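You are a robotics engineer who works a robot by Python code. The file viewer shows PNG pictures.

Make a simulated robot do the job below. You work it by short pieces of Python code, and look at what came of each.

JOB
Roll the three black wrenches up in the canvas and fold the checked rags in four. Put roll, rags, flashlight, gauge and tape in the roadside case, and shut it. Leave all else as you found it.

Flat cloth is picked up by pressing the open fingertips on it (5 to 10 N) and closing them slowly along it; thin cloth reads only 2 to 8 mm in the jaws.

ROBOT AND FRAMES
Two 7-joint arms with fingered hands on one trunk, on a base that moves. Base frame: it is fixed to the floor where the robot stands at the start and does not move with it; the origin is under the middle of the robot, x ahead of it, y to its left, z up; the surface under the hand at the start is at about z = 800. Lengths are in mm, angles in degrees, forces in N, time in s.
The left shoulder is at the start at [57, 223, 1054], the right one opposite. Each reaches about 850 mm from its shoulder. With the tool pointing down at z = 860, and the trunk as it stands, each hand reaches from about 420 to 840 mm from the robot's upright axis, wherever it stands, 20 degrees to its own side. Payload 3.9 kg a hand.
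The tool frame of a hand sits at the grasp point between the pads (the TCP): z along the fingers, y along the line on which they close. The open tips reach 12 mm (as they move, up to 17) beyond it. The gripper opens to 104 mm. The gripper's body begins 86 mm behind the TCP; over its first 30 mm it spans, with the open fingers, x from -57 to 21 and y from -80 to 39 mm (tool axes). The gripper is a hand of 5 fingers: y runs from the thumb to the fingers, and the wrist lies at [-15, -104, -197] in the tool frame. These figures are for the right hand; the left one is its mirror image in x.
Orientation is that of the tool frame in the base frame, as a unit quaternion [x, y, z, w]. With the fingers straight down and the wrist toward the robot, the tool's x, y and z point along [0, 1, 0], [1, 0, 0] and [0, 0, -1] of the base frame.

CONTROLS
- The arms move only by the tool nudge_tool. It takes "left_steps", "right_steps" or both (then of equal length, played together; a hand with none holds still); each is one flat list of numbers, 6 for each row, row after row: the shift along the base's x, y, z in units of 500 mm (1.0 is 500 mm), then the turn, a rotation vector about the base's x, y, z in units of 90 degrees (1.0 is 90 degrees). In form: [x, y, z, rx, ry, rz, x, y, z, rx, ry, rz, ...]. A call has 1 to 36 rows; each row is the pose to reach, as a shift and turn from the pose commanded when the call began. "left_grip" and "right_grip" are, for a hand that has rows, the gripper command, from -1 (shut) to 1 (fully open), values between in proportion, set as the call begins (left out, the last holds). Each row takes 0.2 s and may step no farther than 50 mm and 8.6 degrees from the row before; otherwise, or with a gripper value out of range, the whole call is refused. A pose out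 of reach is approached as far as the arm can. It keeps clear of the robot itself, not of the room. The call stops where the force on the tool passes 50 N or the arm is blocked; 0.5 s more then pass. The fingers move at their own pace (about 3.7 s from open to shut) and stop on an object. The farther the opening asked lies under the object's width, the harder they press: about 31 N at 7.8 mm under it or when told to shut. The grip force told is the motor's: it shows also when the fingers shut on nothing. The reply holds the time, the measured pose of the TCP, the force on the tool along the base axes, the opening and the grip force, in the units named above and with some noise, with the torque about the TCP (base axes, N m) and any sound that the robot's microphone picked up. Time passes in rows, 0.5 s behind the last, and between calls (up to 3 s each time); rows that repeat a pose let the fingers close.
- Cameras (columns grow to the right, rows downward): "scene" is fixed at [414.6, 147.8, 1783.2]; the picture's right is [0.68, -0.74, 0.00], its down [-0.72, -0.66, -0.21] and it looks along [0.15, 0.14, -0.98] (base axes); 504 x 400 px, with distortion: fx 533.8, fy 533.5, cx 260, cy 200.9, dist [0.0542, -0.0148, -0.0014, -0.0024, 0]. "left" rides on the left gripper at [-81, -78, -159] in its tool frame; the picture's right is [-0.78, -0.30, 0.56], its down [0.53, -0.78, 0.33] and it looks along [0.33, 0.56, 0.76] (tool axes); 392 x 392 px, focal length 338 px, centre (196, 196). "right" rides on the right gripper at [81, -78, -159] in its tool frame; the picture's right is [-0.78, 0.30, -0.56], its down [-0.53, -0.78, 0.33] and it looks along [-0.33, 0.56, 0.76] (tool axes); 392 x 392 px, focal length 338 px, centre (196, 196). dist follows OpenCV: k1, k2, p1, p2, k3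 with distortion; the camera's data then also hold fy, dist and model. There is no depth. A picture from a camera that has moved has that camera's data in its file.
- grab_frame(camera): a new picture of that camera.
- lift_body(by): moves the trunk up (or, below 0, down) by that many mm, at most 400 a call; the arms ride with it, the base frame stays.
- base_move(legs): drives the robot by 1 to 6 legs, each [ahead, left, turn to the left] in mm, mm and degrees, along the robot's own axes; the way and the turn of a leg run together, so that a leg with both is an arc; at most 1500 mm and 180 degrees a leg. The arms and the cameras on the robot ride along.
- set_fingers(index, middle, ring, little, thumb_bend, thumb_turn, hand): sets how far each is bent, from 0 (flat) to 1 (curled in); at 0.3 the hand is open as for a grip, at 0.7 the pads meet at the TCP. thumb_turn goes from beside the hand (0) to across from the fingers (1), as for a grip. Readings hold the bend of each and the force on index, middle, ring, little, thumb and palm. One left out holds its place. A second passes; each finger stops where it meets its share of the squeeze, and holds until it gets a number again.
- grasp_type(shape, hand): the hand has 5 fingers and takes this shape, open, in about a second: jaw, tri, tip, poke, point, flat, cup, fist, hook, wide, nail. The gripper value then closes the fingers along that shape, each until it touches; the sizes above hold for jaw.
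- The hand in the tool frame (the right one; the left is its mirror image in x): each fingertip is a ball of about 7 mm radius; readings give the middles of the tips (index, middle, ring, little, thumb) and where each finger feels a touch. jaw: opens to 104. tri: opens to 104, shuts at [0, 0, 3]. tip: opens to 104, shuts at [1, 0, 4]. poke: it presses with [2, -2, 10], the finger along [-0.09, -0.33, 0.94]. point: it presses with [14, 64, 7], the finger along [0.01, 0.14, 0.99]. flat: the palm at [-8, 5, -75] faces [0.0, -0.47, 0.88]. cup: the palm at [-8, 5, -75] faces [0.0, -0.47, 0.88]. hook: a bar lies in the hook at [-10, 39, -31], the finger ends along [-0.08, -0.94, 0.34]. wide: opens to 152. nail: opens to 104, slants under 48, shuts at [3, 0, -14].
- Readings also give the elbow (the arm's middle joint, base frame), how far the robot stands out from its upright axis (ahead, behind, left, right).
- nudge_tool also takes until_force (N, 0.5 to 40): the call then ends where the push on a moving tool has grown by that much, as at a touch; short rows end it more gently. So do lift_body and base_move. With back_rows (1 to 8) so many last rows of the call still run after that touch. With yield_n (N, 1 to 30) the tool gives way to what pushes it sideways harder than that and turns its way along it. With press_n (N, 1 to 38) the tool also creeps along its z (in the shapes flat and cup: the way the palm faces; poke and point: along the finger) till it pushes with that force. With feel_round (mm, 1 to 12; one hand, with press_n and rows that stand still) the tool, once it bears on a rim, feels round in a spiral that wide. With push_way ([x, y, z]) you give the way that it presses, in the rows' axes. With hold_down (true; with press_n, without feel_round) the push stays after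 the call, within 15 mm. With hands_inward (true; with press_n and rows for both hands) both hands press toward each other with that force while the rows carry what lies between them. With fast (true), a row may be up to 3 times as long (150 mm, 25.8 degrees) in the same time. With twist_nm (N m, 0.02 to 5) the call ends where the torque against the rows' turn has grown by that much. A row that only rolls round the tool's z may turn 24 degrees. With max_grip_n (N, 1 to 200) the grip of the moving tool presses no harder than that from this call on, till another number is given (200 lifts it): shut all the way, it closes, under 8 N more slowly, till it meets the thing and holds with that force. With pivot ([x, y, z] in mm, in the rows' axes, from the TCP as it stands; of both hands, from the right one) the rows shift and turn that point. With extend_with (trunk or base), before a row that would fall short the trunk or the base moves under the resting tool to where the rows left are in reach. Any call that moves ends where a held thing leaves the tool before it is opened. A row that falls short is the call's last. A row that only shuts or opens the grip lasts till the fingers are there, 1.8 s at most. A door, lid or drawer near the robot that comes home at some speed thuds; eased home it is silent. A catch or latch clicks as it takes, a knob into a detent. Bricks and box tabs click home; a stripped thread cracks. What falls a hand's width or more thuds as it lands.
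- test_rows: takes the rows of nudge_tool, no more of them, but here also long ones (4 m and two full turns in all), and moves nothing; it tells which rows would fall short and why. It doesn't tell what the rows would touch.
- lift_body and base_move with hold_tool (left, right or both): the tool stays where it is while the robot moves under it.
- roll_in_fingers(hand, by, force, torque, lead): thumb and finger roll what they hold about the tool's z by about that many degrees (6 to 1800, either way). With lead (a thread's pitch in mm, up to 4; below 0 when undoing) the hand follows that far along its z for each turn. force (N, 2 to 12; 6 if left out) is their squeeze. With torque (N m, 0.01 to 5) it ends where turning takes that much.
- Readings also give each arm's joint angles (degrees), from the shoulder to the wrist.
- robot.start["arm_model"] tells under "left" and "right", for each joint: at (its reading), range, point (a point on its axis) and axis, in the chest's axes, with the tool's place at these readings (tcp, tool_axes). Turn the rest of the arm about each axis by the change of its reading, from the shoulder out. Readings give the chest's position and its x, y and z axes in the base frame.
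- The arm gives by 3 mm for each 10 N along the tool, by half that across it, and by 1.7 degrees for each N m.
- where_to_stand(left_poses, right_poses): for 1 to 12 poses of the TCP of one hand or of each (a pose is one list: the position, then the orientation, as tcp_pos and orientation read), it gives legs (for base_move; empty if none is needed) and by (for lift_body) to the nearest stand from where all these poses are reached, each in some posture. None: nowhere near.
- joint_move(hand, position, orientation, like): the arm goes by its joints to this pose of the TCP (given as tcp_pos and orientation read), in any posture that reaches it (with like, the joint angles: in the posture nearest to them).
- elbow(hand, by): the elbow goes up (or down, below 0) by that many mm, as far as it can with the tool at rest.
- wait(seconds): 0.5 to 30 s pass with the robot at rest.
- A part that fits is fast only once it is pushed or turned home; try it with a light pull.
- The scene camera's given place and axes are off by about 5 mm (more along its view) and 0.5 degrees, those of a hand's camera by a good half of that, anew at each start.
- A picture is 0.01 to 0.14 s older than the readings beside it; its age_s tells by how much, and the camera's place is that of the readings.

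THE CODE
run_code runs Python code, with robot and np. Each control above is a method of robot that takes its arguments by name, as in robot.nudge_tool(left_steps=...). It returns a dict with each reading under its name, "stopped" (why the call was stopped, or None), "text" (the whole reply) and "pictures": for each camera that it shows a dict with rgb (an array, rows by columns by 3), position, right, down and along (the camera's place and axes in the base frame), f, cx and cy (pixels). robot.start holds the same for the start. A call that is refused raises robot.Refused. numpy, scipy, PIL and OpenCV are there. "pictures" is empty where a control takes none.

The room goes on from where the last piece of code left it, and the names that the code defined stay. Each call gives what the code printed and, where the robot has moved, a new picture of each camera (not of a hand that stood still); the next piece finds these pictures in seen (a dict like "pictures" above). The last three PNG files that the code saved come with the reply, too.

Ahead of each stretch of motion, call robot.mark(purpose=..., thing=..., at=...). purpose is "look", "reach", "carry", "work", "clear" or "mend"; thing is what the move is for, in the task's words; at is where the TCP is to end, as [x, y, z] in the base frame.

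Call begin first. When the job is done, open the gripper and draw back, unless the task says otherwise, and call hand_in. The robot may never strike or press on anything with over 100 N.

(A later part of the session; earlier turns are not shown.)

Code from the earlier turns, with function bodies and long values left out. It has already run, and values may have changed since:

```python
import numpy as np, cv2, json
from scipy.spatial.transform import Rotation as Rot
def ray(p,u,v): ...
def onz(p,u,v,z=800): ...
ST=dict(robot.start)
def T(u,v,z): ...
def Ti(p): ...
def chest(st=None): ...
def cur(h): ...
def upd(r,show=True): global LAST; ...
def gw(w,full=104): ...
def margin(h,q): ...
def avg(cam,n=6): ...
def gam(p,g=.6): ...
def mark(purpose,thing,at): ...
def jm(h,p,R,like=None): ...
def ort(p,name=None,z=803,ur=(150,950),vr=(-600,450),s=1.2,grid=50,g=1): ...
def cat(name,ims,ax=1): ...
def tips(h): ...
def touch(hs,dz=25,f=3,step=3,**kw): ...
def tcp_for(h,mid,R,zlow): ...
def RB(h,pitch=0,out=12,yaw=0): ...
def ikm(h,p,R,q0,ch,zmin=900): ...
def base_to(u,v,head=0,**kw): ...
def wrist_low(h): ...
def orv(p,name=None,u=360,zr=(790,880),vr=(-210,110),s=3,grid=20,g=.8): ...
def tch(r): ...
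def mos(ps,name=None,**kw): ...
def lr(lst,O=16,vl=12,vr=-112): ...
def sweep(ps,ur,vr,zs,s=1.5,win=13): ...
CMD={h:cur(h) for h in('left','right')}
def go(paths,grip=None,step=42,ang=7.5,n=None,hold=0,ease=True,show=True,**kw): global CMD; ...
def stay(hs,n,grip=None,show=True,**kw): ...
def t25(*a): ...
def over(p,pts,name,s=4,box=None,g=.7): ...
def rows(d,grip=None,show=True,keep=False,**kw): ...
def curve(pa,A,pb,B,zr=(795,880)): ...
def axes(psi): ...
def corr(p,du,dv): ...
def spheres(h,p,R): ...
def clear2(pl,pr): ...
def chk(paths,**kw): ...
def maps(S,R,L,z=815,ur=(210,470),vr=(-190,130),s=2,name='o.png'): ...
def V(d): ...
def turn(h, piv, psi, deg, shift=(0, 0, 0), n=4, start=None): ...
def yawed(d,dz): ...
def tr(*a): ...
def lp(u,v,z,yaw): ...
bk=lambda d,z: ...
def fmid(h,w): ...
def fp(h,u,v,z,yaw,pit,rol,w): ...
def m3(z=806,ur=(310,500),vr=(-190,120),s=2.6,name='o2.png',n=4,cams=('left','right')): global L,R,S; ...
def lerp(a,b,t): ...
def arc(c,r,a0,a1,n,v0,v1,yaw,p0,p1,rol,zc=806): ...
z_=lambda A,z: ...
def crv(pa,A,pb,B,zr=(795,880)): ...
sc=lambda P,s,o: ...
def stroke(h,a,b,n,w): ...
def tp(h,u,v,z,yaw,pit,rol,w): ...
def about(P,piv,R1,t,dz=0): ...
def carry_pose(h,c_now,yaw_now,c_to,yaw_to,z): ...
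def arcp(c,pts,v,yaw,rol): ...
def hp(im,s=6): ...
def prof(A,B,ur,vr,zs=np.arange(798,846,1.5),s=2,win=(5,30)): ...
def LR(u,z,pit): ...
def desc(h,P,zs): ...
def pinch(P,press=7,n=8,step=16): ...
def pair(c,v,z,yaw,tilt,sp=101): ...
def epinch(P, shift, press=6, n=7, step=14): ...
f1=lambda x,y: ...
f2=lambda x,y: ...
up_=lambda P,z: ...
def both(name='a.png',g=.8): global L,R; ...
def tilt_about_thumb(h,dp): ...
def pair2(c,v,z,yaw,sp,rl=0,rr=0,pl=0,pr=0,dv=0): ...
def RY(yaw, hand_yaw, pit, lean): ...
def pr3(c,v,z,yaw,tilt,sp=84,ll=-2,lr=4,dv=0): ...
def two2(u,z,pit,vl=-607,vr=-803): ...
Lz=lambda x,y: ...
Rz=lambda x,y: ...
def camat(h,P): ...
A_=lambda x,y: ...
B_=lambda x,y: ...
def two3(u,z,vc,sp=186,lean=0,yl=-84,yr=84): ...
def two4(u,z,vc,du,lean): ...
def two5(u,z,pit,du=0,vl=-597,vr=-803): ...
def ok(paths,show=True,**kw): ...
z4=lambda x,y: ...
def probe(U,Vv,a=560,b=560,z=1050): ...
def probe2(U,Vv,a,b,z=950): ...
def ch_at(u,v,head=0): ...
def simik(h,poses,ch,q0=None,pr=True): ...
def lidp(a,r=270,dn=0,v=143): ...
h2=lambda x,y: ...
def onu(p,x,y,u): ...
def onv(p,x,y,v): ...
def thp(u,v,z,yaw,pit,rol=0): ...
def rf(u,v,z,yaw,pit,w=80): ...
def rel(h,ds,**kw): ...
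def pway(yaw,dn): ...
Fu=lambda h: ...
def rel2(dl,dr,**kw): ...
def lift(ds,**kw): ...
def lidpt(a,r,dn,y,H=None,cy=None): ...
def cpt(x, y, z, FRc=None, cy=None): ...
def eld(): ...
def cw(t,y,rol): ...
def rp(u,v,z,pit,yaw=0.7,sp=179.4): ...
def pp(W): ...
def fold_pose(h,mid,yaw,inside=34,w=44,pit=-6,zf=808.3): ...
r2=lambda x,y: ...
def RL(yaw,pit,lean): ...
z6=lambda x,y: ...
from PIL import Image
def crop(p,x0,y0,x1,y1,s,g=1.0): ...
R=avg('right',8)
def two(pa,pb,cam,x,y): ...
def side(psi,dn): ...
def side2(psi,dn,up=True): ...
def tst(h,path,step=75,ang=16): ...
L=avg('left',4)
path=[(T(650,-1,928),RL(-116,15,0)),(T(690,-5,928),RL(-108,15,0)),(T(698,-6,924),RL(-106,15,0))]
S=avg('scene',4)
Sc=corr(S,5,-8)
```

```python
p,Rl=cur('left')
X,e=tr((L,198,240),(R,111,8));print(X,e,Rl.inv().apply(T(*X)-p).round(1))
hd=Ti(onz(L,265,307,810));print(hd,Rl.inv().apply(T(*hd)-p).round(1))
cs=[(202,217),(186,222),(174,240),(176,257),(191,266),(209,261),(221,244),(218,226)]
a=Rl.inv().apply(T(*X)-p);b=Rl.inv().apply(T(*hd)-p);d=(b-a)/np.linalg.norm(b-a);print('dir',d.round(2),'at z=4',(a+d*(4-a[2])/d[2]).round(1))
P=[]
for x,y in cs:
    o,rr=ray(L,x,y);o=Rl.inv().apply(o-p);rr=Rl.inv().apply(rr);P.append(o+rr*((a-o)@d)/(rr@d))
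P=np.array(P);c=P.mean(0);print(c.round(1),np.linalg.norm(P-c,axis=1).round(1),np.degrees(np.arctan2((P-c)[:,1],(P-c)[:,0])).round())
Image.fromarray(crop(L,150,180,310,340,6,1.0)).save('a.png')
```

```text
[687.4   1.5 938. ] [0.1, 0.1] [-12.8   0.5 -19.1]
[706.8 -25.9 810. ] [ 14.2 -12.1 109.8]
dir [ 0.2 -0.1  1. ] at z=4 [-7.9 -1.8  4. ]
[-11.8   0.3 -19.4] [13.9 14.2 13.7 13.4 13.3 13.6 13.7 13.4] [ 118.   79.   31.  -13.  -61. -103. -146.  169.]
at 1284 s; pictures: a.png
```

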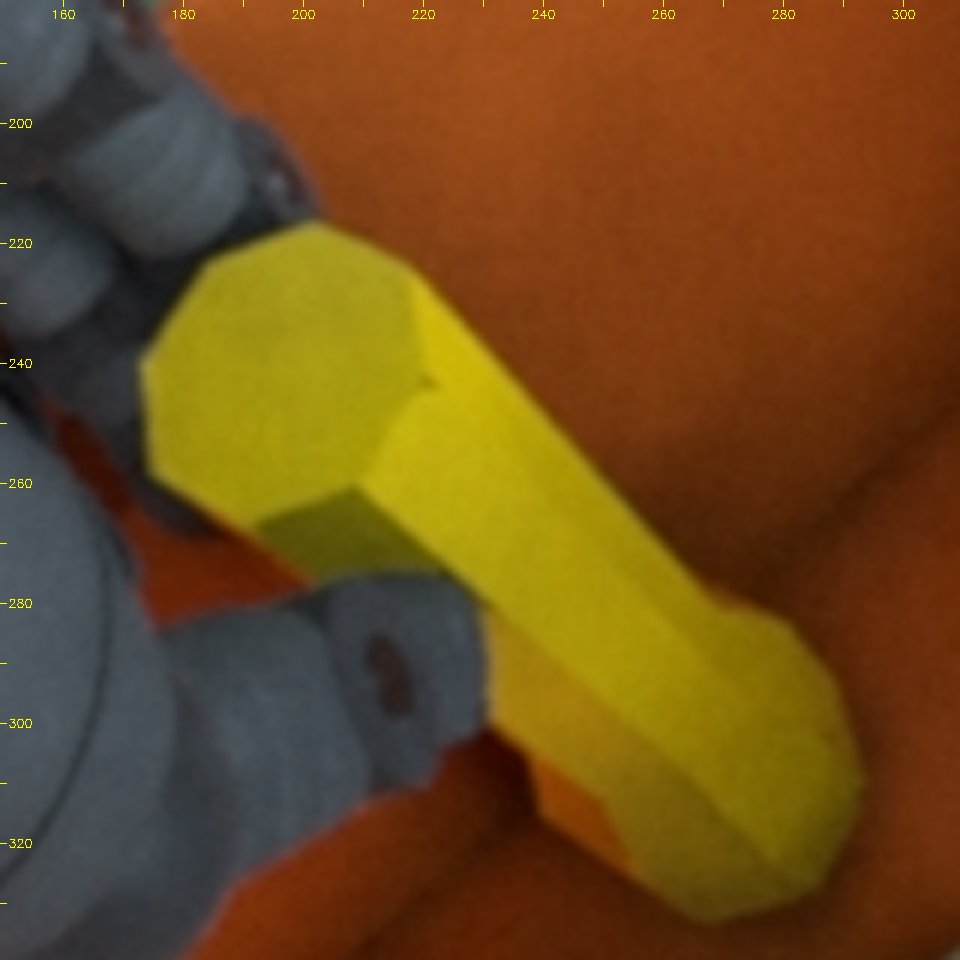

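```python
mark('carry','flashlight',T(600,10,836))
r=upd(robot.set_fingers(hand='left',middle=0.57,ring=0.58,little=0.58))
print(np.array(ST['left_fingertips']),ST['left_touch'])
if ST['left_finger forces'][4]>4:
    P=np.array([690.,-19,809.5]);path=[]
    for el,v in [(85,-4),(74,0),(63,4),(52,7)]:
        h=107.5*np.cos(np.radians(el));dv=v-P[1];path.append((T(P[0]+3-np.sqrt(max(h*h-(dv-13)**2,0)),v,P[2]+107.5*np.sin(np.radians(el))),RL(-106,15,0)))
    print([Ti(a[0]).round() for a in path])
    if ok({'left':path},step=9): r=go({'left':path},step=9)
    print(np.array(ST['left_fingertips']),ST['left_touch'])
both('a.png',.8)
```

```text
t 1285.5 stopped: None
  L uvz [698.9  -0.3 918.9] ypr [-106.    14.9   -0.3] F [-3.1, 11.3, -0.3] w 19.5 g 24.0 ff [18.7, 6.3, 4.6, 0.0, 18.3, 0.0]
  R uvz [ 545.2 -164.4  984.1] ypr [15.1 -0.4 -0.2] F [0.3, 0.3, 0.3] w 30.0 g 0.0 ff [0.0, 0.0, 0.0, 0.0, 0.0, 0.1]
   ['stops so far: 1']
[[ -8.   14.8   4.5]
 [ 11.8  22.7   0.7]
 [ 26.6  21.3  -0.1]
 [ 42.3  26.2 -13. ]
 [  0.6 -18.1   2.3]] [[-7.6, 11.2, 5.0], [13.7, 46.0, -9.5], [30.9, 40.7, -10.6], None, [-1.3, -14.2, 2.9]]
[array([684.,  -4., 917.]), array([664.,  -0., 913.]), array([645.,   4., 905.]), array([628.,   7., 894.])]
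min clear [217 114] 10 rows: every row is in reach
t 1288.0 stopped: None
  L uvz [627.1   1.7 895.8] ypr [-106.    14.9    0.5] F [-2.8, 1.1, 2.6] w 19.9 g 18.1 ff [17.6, 0.0, 0.0, 0.0, 18.7, 0.1]
  R uvz [ 545.2 -165.9  983.8] ypr [15.  -0.4 -0.1] F [0.4, 0.4, 0.5] w 30.0 g 0.1 ff [0.0, 0.1, 0.0, 0.0, 0.0, 0.1]
   ["left joints allow a turn about the tool's z of: [110.0, -220.0]", 'stops so far: 1']
[[ -7.7  19.8   5.9]
 [ 10.4  30.2   2.9]
 [ 27.7  27.5   1.2]
 [ 42.3  26.2 -13. ]
 [ -0.8 -14.5   1.6]] [[-8.2, 17.0, 4.8], None, None, None, [-2.1, -8.6, 1.6]]
at 1289 s; pictures: scene, left, a.png
```

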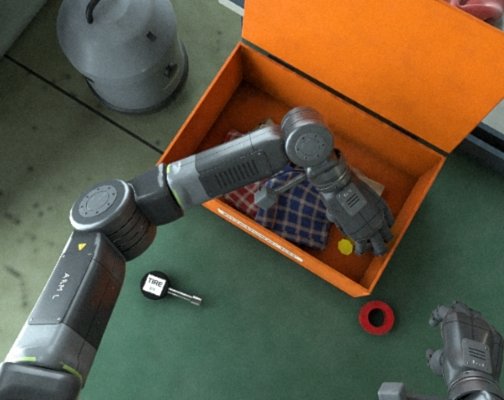

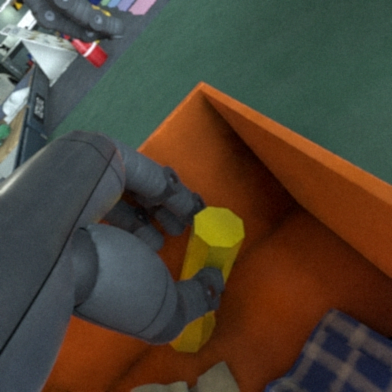

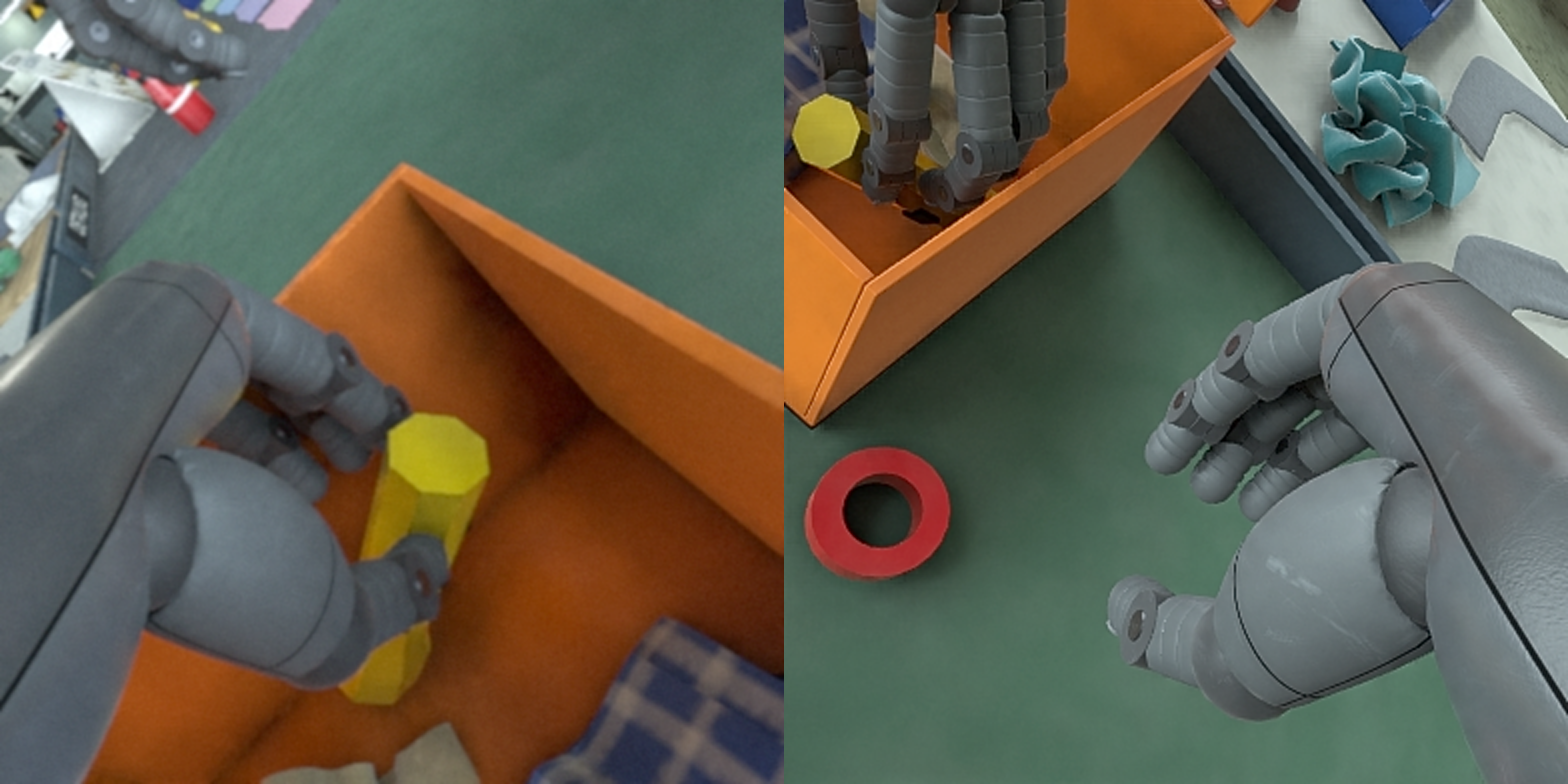

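```python
S=avg('scene',6);Sc=corr(S,5,-8)
S0=corr(robot.start['pictures']['scene'],5,-8)
cat('c.png',[ort(S0,None,z=944,ur=(500,880),vr=(-130,420),s=1.4),ort(Sc,None,z=940,ur=(500,880),vr=(-130,420),s=1.4)])
print('rim corner',Ti(onz(L,202,87,940)).round(),'floor corner',Ti(onz(L,301,208,806)).round(),'flap',Ti(onz(L,222,361,812)).round())
X,e=tr((L,219,227),(R,21,66));print('tail',X,e)
print('head',[Ti(onz(L,x,y,z)).round().tolist() for x,y,z in [(184,352,830),(197,351,826),(213,330,810),(171,343,836)]])
print(Fu('left'),Ti(CMD['left'][0]))
```

```text
rim corner [556. -57. 940.] floor corner [560. -51. 806.] flap [679.   7. 812.]
tail [604.2   5.2 906. ] [0.5, 0.5]
head [[695.0, -8.0, 830.0], [687.0, -4.0, 826.0], [676.0, -19.0, 810.0], [699.0, -17.0, 836.0]]
[-2.6  1.6  2.6] [628.1   7.  894.2]
at 1289 s; pictures: c.png
```

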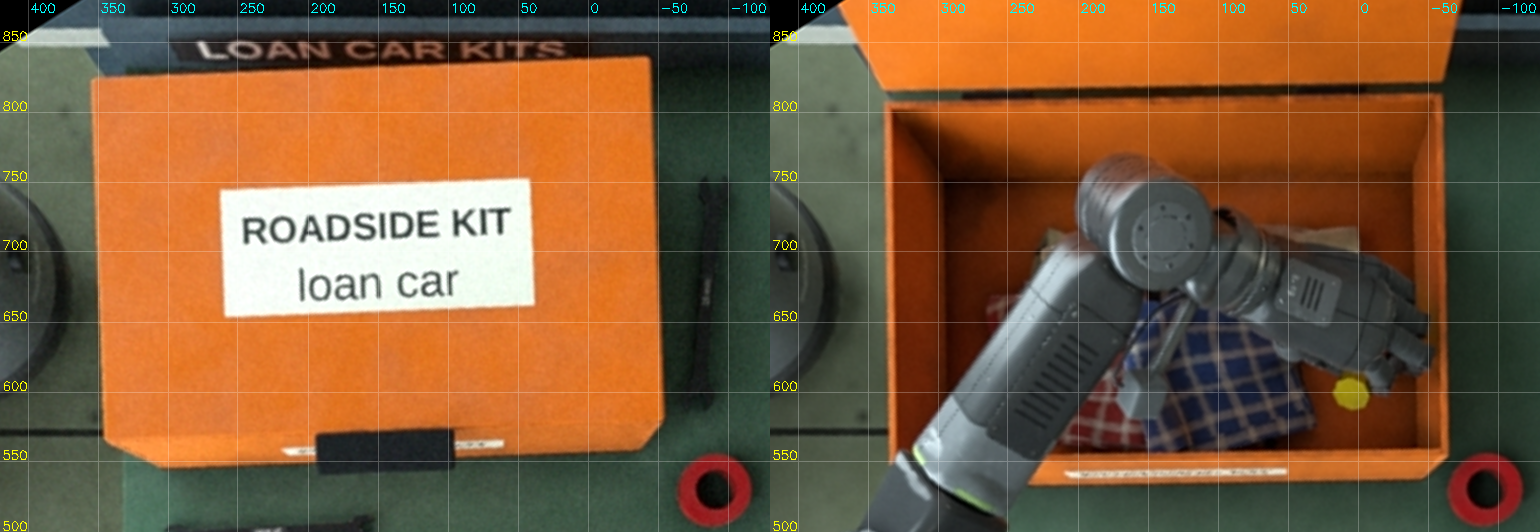

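```python
path=[(T(612,5,882),RL(-106,15,1)),(T(604,7,862),RL(-106,14,3)),(T(603,8,836),RL(-106,14,5))]
simik('left',path,chest())
print([(Ti(c).round().tolist(),rr) for c,rr in spheres('left',*path[-1])[0]])
if ok({'left':path},step=9): r=go({'left':path},step=9)
print(np.array(ST['left_fingertips']),ST['left_touch'],Fu('left'))
both('a.png',.7)
```

```text
[612.   5. 882.] q [ 58.  24. -54.  76. 103. -79. -67.] err 0.0 0.0 elbow [ 427.  322. 1006.] wrist [ 671.  147. 1045.] d 522
[604.   7. 862.] q [ 56.  24. -55.  75. 102. -79. -68.] err 0.0 0.0 elbow [423. 322. 999.] wrist [ 668.  146. 1025.] d 524
[603.   8. 836.] q [ 55.  23. -55.  71. 103. -79. -71.] err 0.0 0.0 elbow [420. 315. 990.] wrist [673. 147. 997.] d 537
[([569.0, 140.0, 975.0], 26), ([601.0, 139.0, 978.0], 14)]
min clear [213 110] 9 rows: every row is in reach
t 1290.9 stopped: None
  L uvz [603.    8.  834.9] ypr [-105.9   15.6   -4.9] F [-2.3, 0.2, 0.9] w 19.9 g 17.1 ff [17.0, 0.0, 0.0, 0.0, 17.4, 0.0]
  R uvz [ 545.  -165.9  983.9] ypr [15.  -0.4 -0.1] F [0.3, 0.4, 0.5] w 30.0 g 0.0 ff [0.0, 0.1, 0.0, 0.0, 0.0, 0.0]
   ["left joints allow a turn about the tool's z of: [100.0, -220.0]", 'stops so far: 1']
[[ -7.7  19.8   5.9]
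 [ 10.4  30.2   2.9]
 [ 27.7  27.5   1.2]
 [ 42.3  26.2 -13. ]
 [ -1.3 -12.8   1. ]] [[-7.6, 16.2, 6.1], None, None, None, [-1.9, -9.4, 1.7]] [-2.2  0.6  0.9]
at 1292 s; pictures: scene, left, a.png
```

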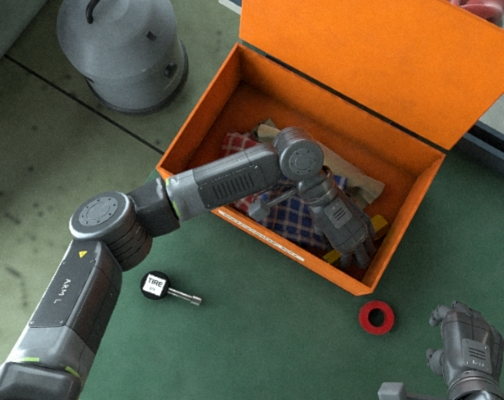

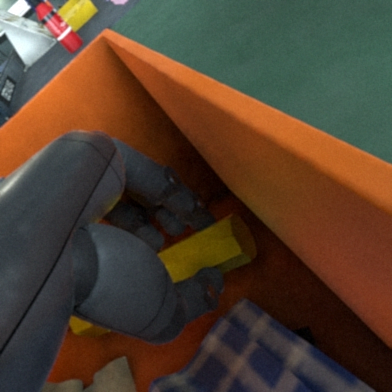

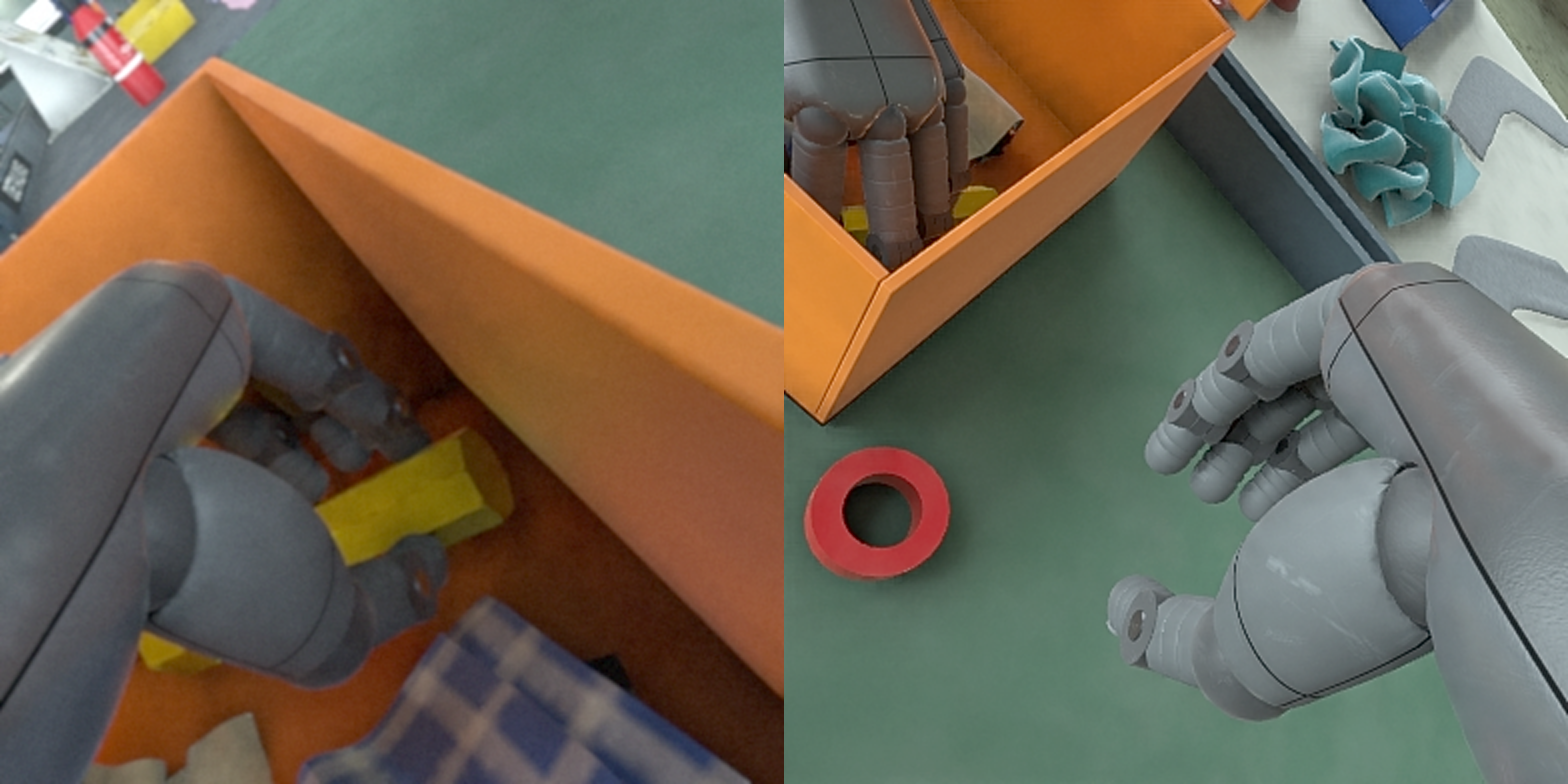

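```python
R0=RL(-106,14,5)
mark('clear','flashlight',T(606,16,975))
r=go({'left':[(T(603,9,831),R0)]},step=4,ease=False)
r=stay('left',3,gw(33),max_grip_n=200)
pa=[(T(606,14,880),RL(-105,12,5)),(T(606,30,972),RL(-98,5,4))]
pb=[(T(530,140,1005),RL(-80,0,6)),(T(445,235,930),RL(-62,0,10)),(T(412,250,872),RL(-50,0,12))]
print(tst('left',pa+pb+[(T(381,252,842),RL(-40,0,12)),(T(381,252,818),RL(-40,0,12))])[:2])
if ok({'left':pa+pb}):
    r=go({'left':pa},step=30)
    mark('reach','gauge',T(381,252,818))
    r=go({'left':pb},grip={'left':gw(72)},step=36);eld()
both('a.png',.8);S=avg('scene',4);Sc=corr(S,5,-8)
ort(Sc,'o.png',z=820,ur=(530,830),vr=(-90,360),s=2.6,g=.7);
```

```text
t 1293.5 stopped: None
  L uvz [602.6   8.4 830.2] ypr [-105.9   15.4   -4.9] F [-1.9, 0.6, 0.1] w 19.9 g 16.7 ff [16.9, 0.0, 0.0, 0.1, 16.9, 0.1]
  R uvz [ 545.  -166.   983.9] ypr [15.  -0.4 -0.1] F [0.3, 0.3, 0.4] w 30.0 g 0.0 ff [0.0, 0.1, 0.1, 0.1, 0.0, 0.0]
   ["left joints allow a turn about the tool's z of: [100.0, -220.0]", 'stops so far: 1']
t 1295.4 stopped: None
  L uvz [602.5   8.1 830.2] ypr [-106.    15.5   -5.1] F [-1.8, 0.1, -0.1] w 33.4 g 0.0 ff [0.0, 0.0, 0.1, 0.1, 0.0, 0.1]
  R uvz [ 545.  -166.1  983.9] ypr [15.  -0.4 -0.1] F [0.3, 0.3, 0.4] w 30.0 g 0.1 ff [0.0, 0.1, 0.1, 0.0, 0.0, 0.1]
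   ["left joints allow a turn about the tool's z of: [100.0, -220.0]", 'stops so far: 1']
(8, 'every row is in reach')
min clear [171 112] 14 rows: every row is in reach
t 1297.0 stopped: None
  L uvz [606.2  30.7 972.3] ypr [-98.2   5.7  -3.8] F [-1.7, 0.3, 0.5] w 33.0 g 0.0 ff [0.0, 0.0, 0.1, 0.0, 0.0, 0.0]
  R uvz [ 545.  -165.9  983.8] ypr [15.  -0.4 -0.1] F [0.4, 0.3, 0.4] w 30.0 g 0.1 ff [0.1, 0.1, 0.0, 0.0, 0.0, 0.0]
   ["left joints allow a turn about the tool's z of: [120.0, -210.0]", 'stops so far: 1']
t 1300.2 stopped: None
  L uvz [412.4 250.1 871.9] ypr [-49.6  -7.9  -9.2] F [-2.0, 0.1, 0.1] w 72.9 g 0.0 ff [0.1, 0.0, 0.1, 0.0, 0.0, 0.0]
  R uvz [ 544.  -164.8  984.5] ypr [15.  -0.3 -0.2] F [0.3, 0.1, 0.5] w 30.0 g 0.1 ff [0.0, 0.0, 0.1, 0.0, 0.0, 0.1]
   ["left joints allow a turn about the tool's z of: [200.0, -20.0]", 'stops so far: 1']
left elbow [ 186.  534. 1165.] to flashlight 374 [35.8, 90.6, -55.2, 134.3, 88.1, -46.1, -7.7]
at 1300 s; pictures: scene, left, a.png, o.png
```

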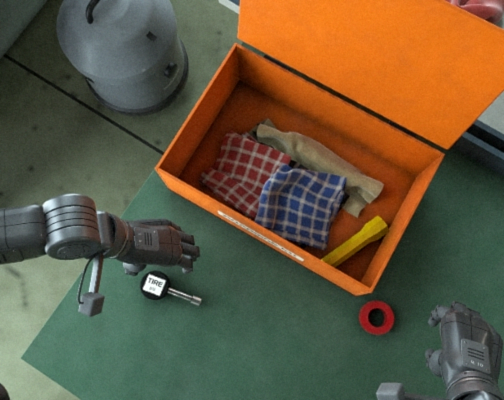

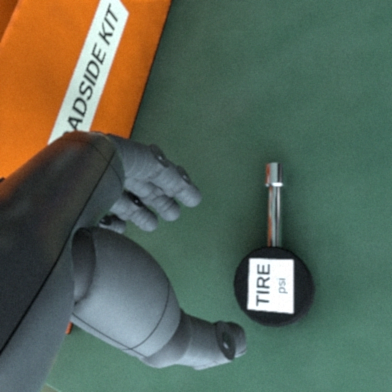

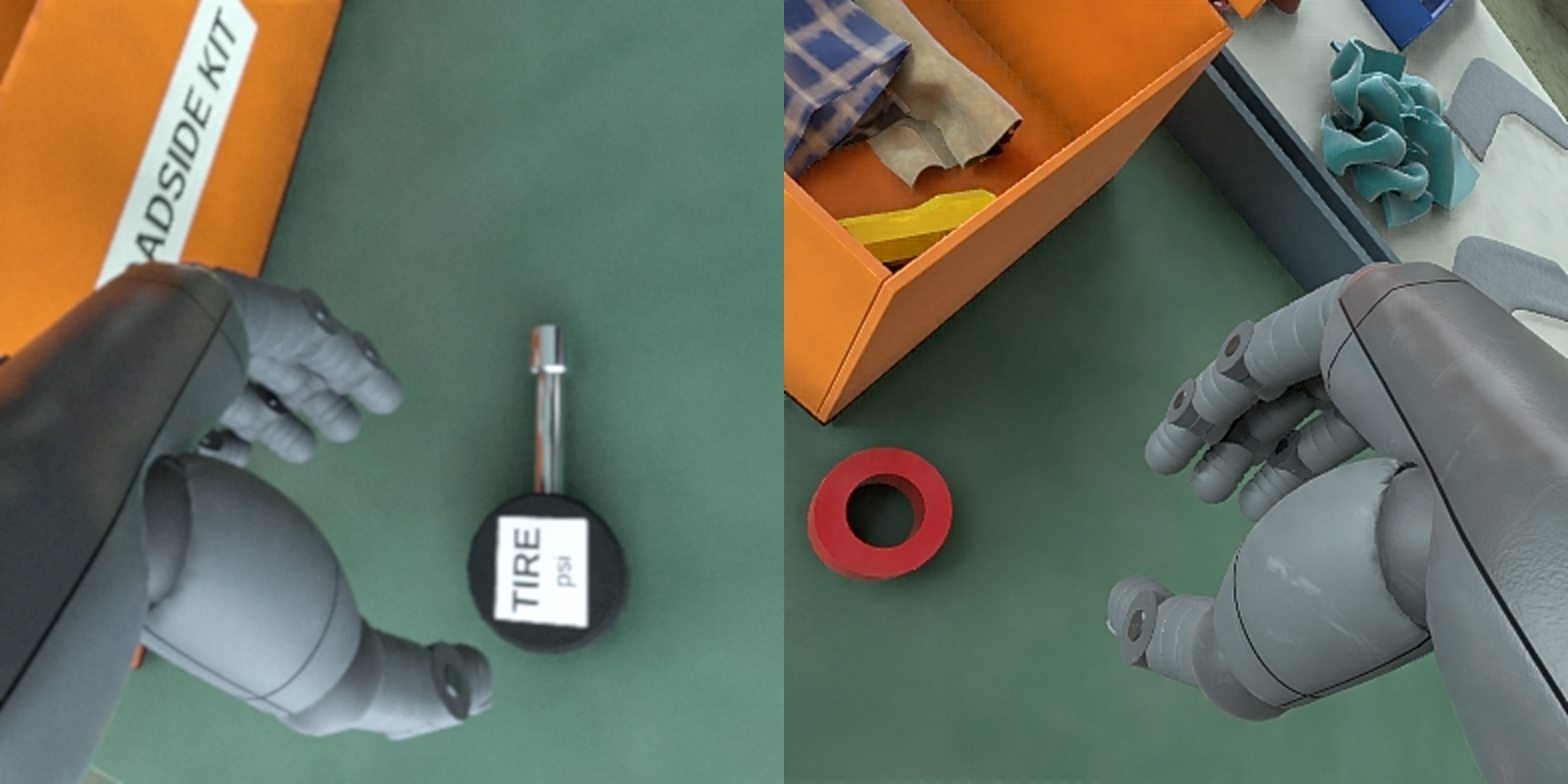

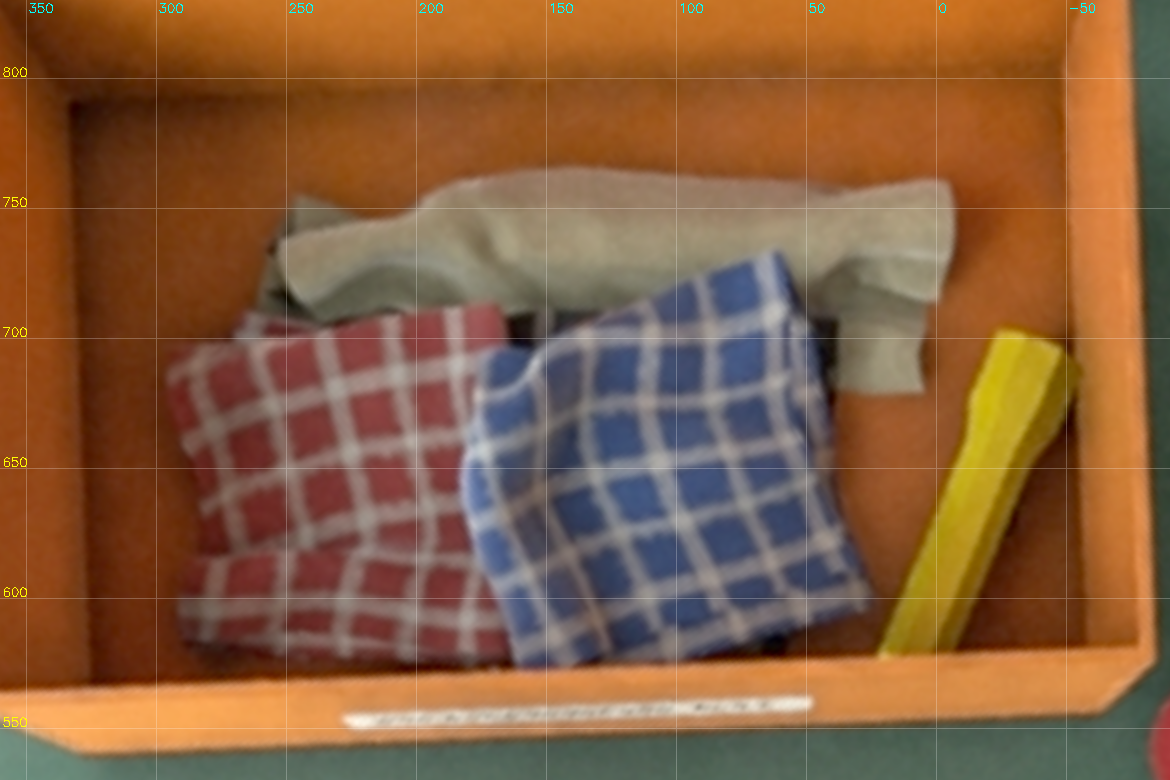

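```python
c4=np.array([Ti(onz(L,x,y,826)) for x,y in [(249,257.5),(294,259),(293.5,314),(246.5,312)]]);G=c4.mean(0);print(G.round(1),tr((L,271,286),(Sc,153.8,284.6)))
se=Ti(onz(L,273.5,163,815));print('stem',se.round(),np.degrees(np.arctan2(se[1]-G[1],se[0]-G[0])))
G=np.array([G[0],G[1],818.5]);Rg=RL(-40,0,11)
path=[(T(G[0]+2,G[1],843),Rg),(T(*G),Rg)]
if ok({'left':path},step=14,ang=5):
    r=go({'left':path},step=14,ang=5,hold=1)
    print(tips('left').round())
    r=stay('left',5,-1,max_grip_n=16)
    print(np.array(ST['left_fingertips']),ST['left_touch'])
L=avg('left',3);Image.fromarray(crop(L,0,0,392,392,2,.8)).save('a.png')
```

```text
[379.3 252.8 826. ] (array([381. , 252.2, 810.4]), [1.0, 1.0])
stem [399. 165. 815.] -77.35212403109136
min clear [341 374] 6 rows: every row is in reach
t 1301.9 stopped: None
  L uvz [379.6 252.  819.2] ypr [-39.7  -8.2  -6.9] F [-1.9, 0.0, 2.1] w 72.5 g 0.1 ff [0.1, 1.8, 0.0, 0.1, 0.0, 0.1]
  R uvz [ 543.7 -165.   984.6] ypr [15.  -0.3 -0.2] F [0.4, 0.2, 0.4] w 30.0 g 0.0 ff [0.1, 0.0, 0.1, 0.0, 0.0, 0.1]
   ["left joints allow a turn about the tool's z of: [220.0, -10.0]", 'stops so far: 1']
[[408. 220. 810.]
 [416. 233. 809.]
 [429. 245. 809.]
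 [444. 256. 820.]
 [347. 281. 823.]]
t 1304.3 stopped: None
  L uvz [379.6 252.7 818.6] ypr [-39.7  -8.3  -7. ] F [-1.5, 0.2, 0.2] w 42.0 g 16.3 ff [8.7, 6.0, 0.0, 0.1, 14.5, 0.1]
  R uvz [ 543.9 -164.8  984.6] ypr [15.  -0.3 -0.2] F [0.4, 0.2, 0.4] w 30.0 g 0.0 ff [0.1, 0.0, 0.1, 0.0, 0.0, 0.0]
   ["left joints allow a turn about the tool's z of: [220.0, -10.0]", 'stops so far: 1']
[[ -6.7  28.3   4.8]
 [ 11.4  28.4   4.1]
 [ 27.3  21.4   0.7]
 [ 42.   23.6 -12.3]
 [ -0.4 -30.8   2.3]] [[-5.7, 23.4, 4.1], [10.6, 23.8, 5.4], None, None, [0.2, -26.3, 2.6]]
at 1304 s; pictures: scene, left, a.png
```

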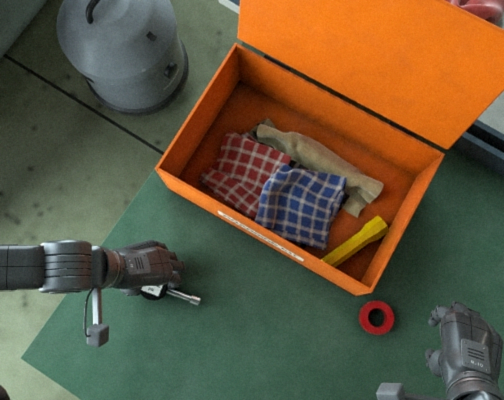

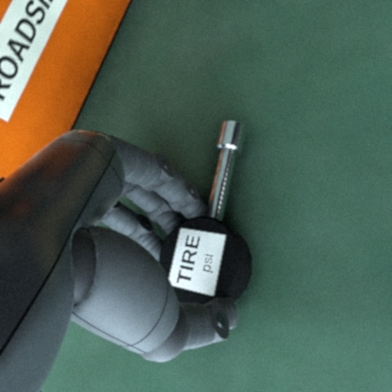

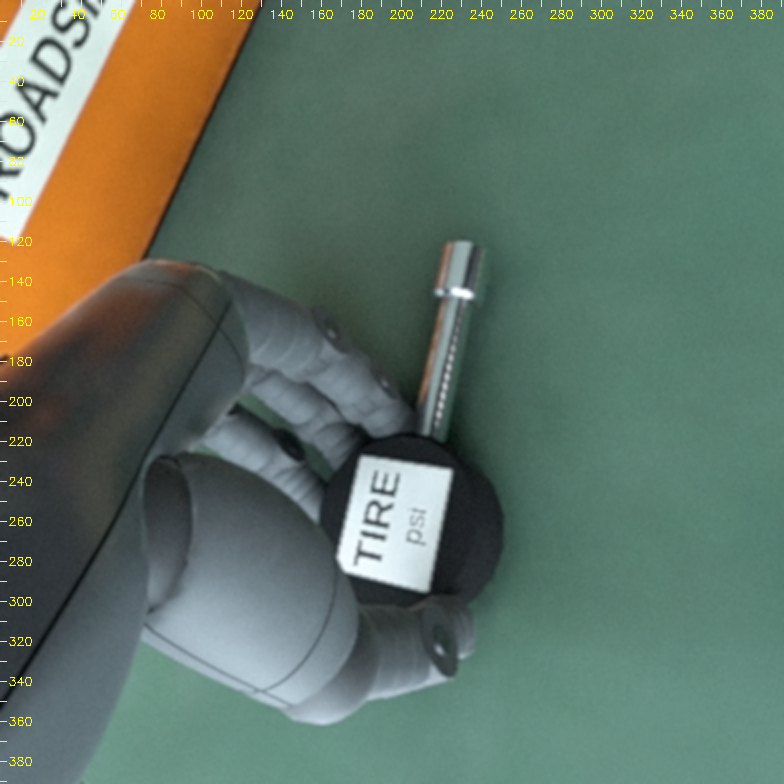

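```python
Rz=lambda a:Rot.from_euler('z',a,degrees=True)
Rg=cur('left')[1]
path=[(T(392,254,850),Rz(-6)*Rg),(T(440,250,935),Rz(-25)*Rg),(T(530,240,995),Rz(-50)*Rg),(T(640,238,975),Rz(-78)*Rg),(T(664,238,905),Rz(-84)*Rg),(T(664,238,856),Rz(-84)*Rg)]
simik('left',path,chest())
print([(Ti(c).round().tolist(),rr) for s_ in spheres('left',T(664,238,838),path[-1][1]) for c,rr in s_])
if ok({'left':path},step=32):
    mark('carry','gauge',T(664,238,838))
    r=go({'left':path},step=32)
    print(np.array(ST['left_fingertips']),ST['left_touch'],Fu('left'))
both('a.png',.7)
```

```text
[392. 254. 850.] q [ 32.  94. -60. 138.  76. -39.   1.] err 0.0 0.0 elbow [ 175.  534. 1179.] wrist [ 369.  336. 1057.] d 265
[440. 250. 935.] q [ 47.  84. -48. 129. 102. -66. -23.] err 0.0 0.0 elbow [ 213.  530. 1143.] wrist [ 445.  335. 1142.] d 308
[530. 240. 995.] q [ 67.  59. -50. 104. 107. -95. -43.] err 0.0 0.0 elbow [ 335.  479. 1103.] wrist [ 570.  315. 1202.] d 419
[640. 238. 975.] q [  78.   37.  -59.   66.  100. -111.  -83.] err 0.0 0.0 elbow [ 434.  387. 1111.] wrist [ 710.  285. 1182.] d 550
[664. 238. 905.] q [  75.   31.  -63.   54.   95. -108.  -98.] err 0.0 0.0 elbow [ 447.  357. 1093.] wrist [ 739.  278. 1112.] d 580
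[664. 238. 856.] q [  72.   29.  -64.   50.   93. -103. -102.] err 0.0 0.0 elbow [ 445.  350. 1073.] wrist [ 739.  278. 1063.] d 587
[([644.0, 316.0, 1015.0], 26), ([673.0, 303.0, 1020.0], 14), ([739.0, 278.0, 1045.0], 48), ([715.0, 250.0, 987.0], 40), ([689.0, 222.0, 939.0], 42), ([699.0, 255.0, 917.0], 32), ([661.0, 190.0, 900.0], 32), ([653.0, 198.0, 861.0], 25), ([688.0, 258.0, 872.0], 20)]
min clear [276 301] 17 rows: every row is in reach
t 1308.2 stopped: None
  L uvz [664.6 237.2 855.2] ypr [-123.3   -8.4   -7.2] F [-2.3, 0.5, -0.9] w 42.0 g 16.4 ff [8.7, 5.9, 0.0, 0.0, 14.7, 0.1]
  R uvz [ 545.1 -165.5  984.1] ypr [15.  -0.4 -0.2] F [0.3, 0.4, 0.4] w 30.0 g 0.0 ff [0.0, 0.0, 0.0, 0.0, 0.0, 0.1]
   ["left joints allow a turn about the tool's z of: [70.0, -250.0]", 'stops so far: 1']
[[ -6.7  28.3   4.8]
 [ 11.4  28.4   4.1]
 [ 27.3  21.4   0.7]
 [ 42.   23.6 -12.3]
 [ -0.4 -30.8   2.3]] [[-5.9, 24.3, 4.4], [9.8, 23.6, 4.7], None, None, [-0.5, -26.6, 1.6]] [-2.2  0.9 -0.9]
at 1308 s; pictures: scene, left, a.png
```

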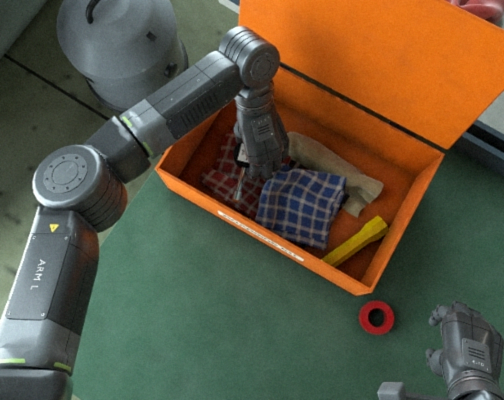

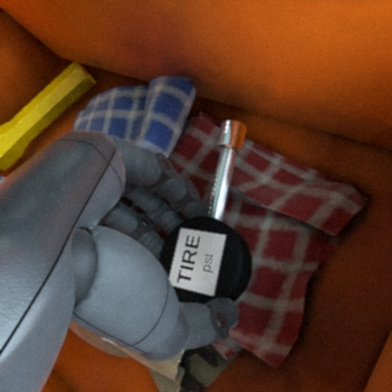

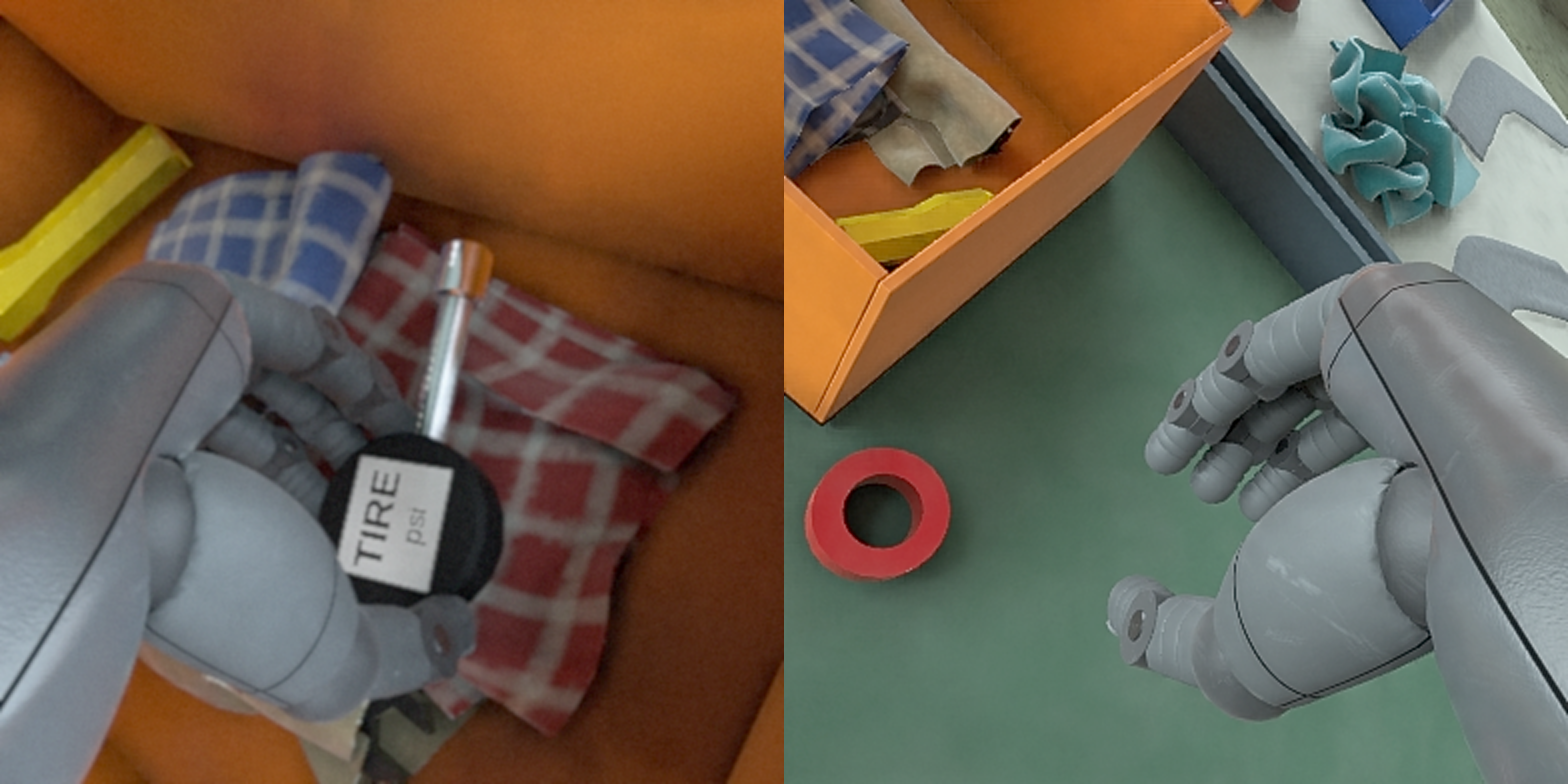

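```python
r=rel('left',[[0,min(4,i),-4*i] for i in range(1,8)],until_force=2.5)
print(tips('left').round(),Fu('left'))
L=avg('left',3);Image.fromarray(crop(L,0,0,392,392,2,.7)).save('a.png')
```

```text
t 1310.5 stopped: stopped in row 7 (left hand): the force on the tool changed by as much as was asked; the commanded pose now lies on the row's line, as far along as the tool got
  L uvz [664.3 241.  828.9] ypr [-123.2   -8.4   -7.1] F [-2.7, 0.0, 1.6] w 41.6 g 15.5 ff [9.2, 6.8, 0.0, 0.1, 15.3, 0.0]
  R uvz [ 545.1 -165.6  983.9] ypr [15.  -0.4 -0.1] F [0.4, 0.4, 0.3] w 30.0 g 0.0 ff [0.0, 0.0, 0.1, 0.0, 0.1, 0.0]
   ["left joints allow a turn about the tool's z of: [70.0, -260.0]", 'stops so far: 1', "stopped in row 7 (left hand): the force on the tool changed by as much as was asked; the commanded pose now lies on the row's line, as far along as the tool got"]
[[643. 222. 821.]
 [658. 212. 819.]
 [675. 209. 822.]
 [687. 198. 832.]
 [681. 267. 831.]] [-2.7  0.5  1.6]
at 1310 s; pictures: scene, left, a.png
```

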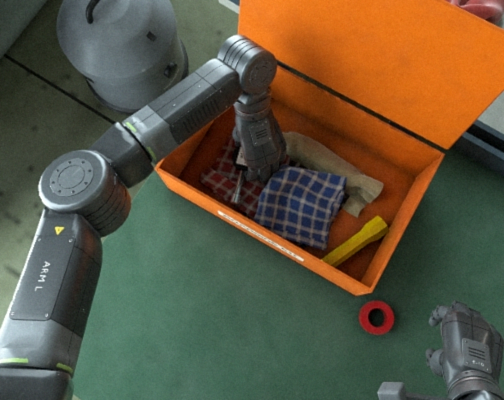

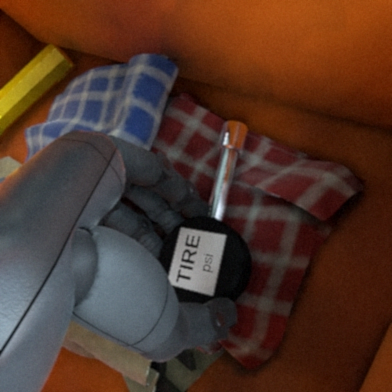

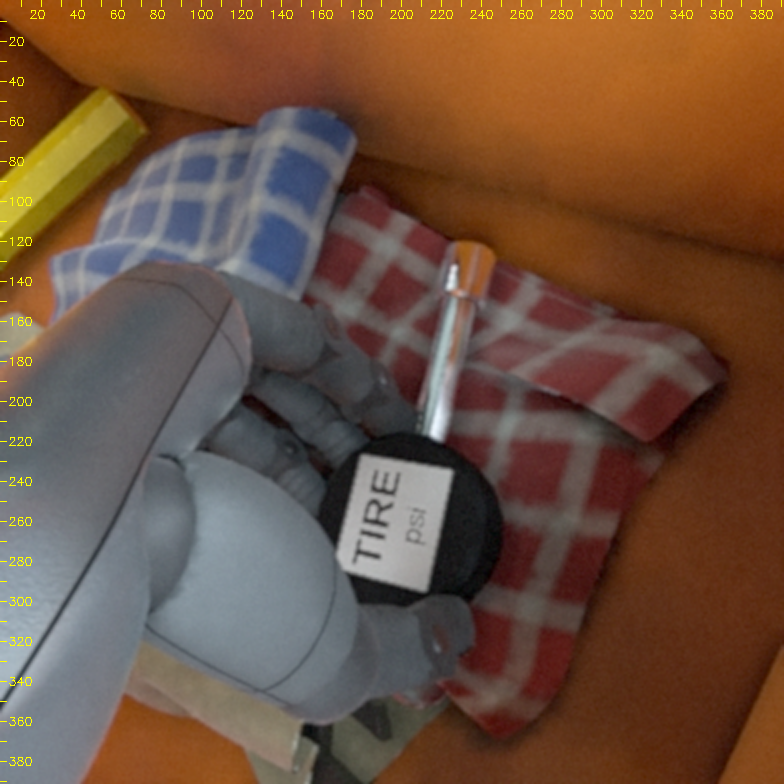

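```python
p,R0=cur('left');q=Ti(p)
mark('clear','gauge',T(640,300,1090))
r=go({'left':[(T(q[0],q[1],q[2]+2),R0),(T(q[0],q[1],q[2]+6),R0)]},grip={'left':gw(58)},step=2,ease=False,hold=1,max_grip_n=200)
R=avg('right',4);tq=Ti(onz(R,48.5,256.5,821));print('tape',tq.round(1),Ti(onz(Sc,376.5,317.5,821)).round(1))
pl={'left':[(T(q[0]-2,q[1],890),R0),(T(650,245,985),RL(-100,-4,0)),(T(650,300,1090),RL(-55,10,0))],
    'right':[(T(543,-150,960),RL(10,0,0)),(T(541,-122,915),RL(2,0,0)),(T(tq[0],tq[1]-2,868),RL(-3,0,0))]}
if ok(pl,step=32):
    mark('reach','tape',T(tq[0],tq[1],816))
    r=go(pl,grip={'right':gw(80)},step=32)
both('a.png',.7);S=avg('scene',4);Sc=corr(S,5,-8)
```

```text
t 1312.2 stopped: None
  L uvz [663.2 241.4 834.5] ypr [-123.2   -8.4   -7.2] F [-1.9, 0.9, -0.2] w 58.4 g 0.1 ff [0.0, 0.0, 0.0, 0.0, 0.0, 0.1]
  R uvz [ 545.1 -165.6  984. ] ypr [15.  -0.4 -0.2] F [0.4, 0.3, 0.3] w 30.0 g 0.1 ff [0.1, 0.0, 0.0, 0.0, 0.0, 0.0]
   ["left joints allow a turn about the tool's z of: [70.0, -260.0]", 'stops so far: 1']
tape [ 539.4 -112.9  821. ] [ 542.7 -113.6  821. ]
min clear [263 291] 13 rows: every row is in reach
t 1316.0 stopped: None
  L uvz [ 650.2  300.5 1090.5] ypr [-55.2   9.9  -0. ] F [-1.7, 0.5, -0.1] w 58.4 g 0.0 ff [0.0, 0.0, 0.0, 0.0, 0.0, 0.1]
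  R uvz [ 539.7 -113.9  868.4] ypr [-3.  -0.2  0.2] F [0.4, 0.3, 0.4] w 78.5 g 0.0 ff [0.1, 0.1, 0.0, 0.1, 0.0, 0.0]
   ["left joints allow a turn about the tool's z of: [120.0, -210.0]", "right joints allow a turn about the tool's z of: [80.0, -70.0]", 'stops so far: 1']
at 1316 s; pictures: scene, right, left, a.png
```

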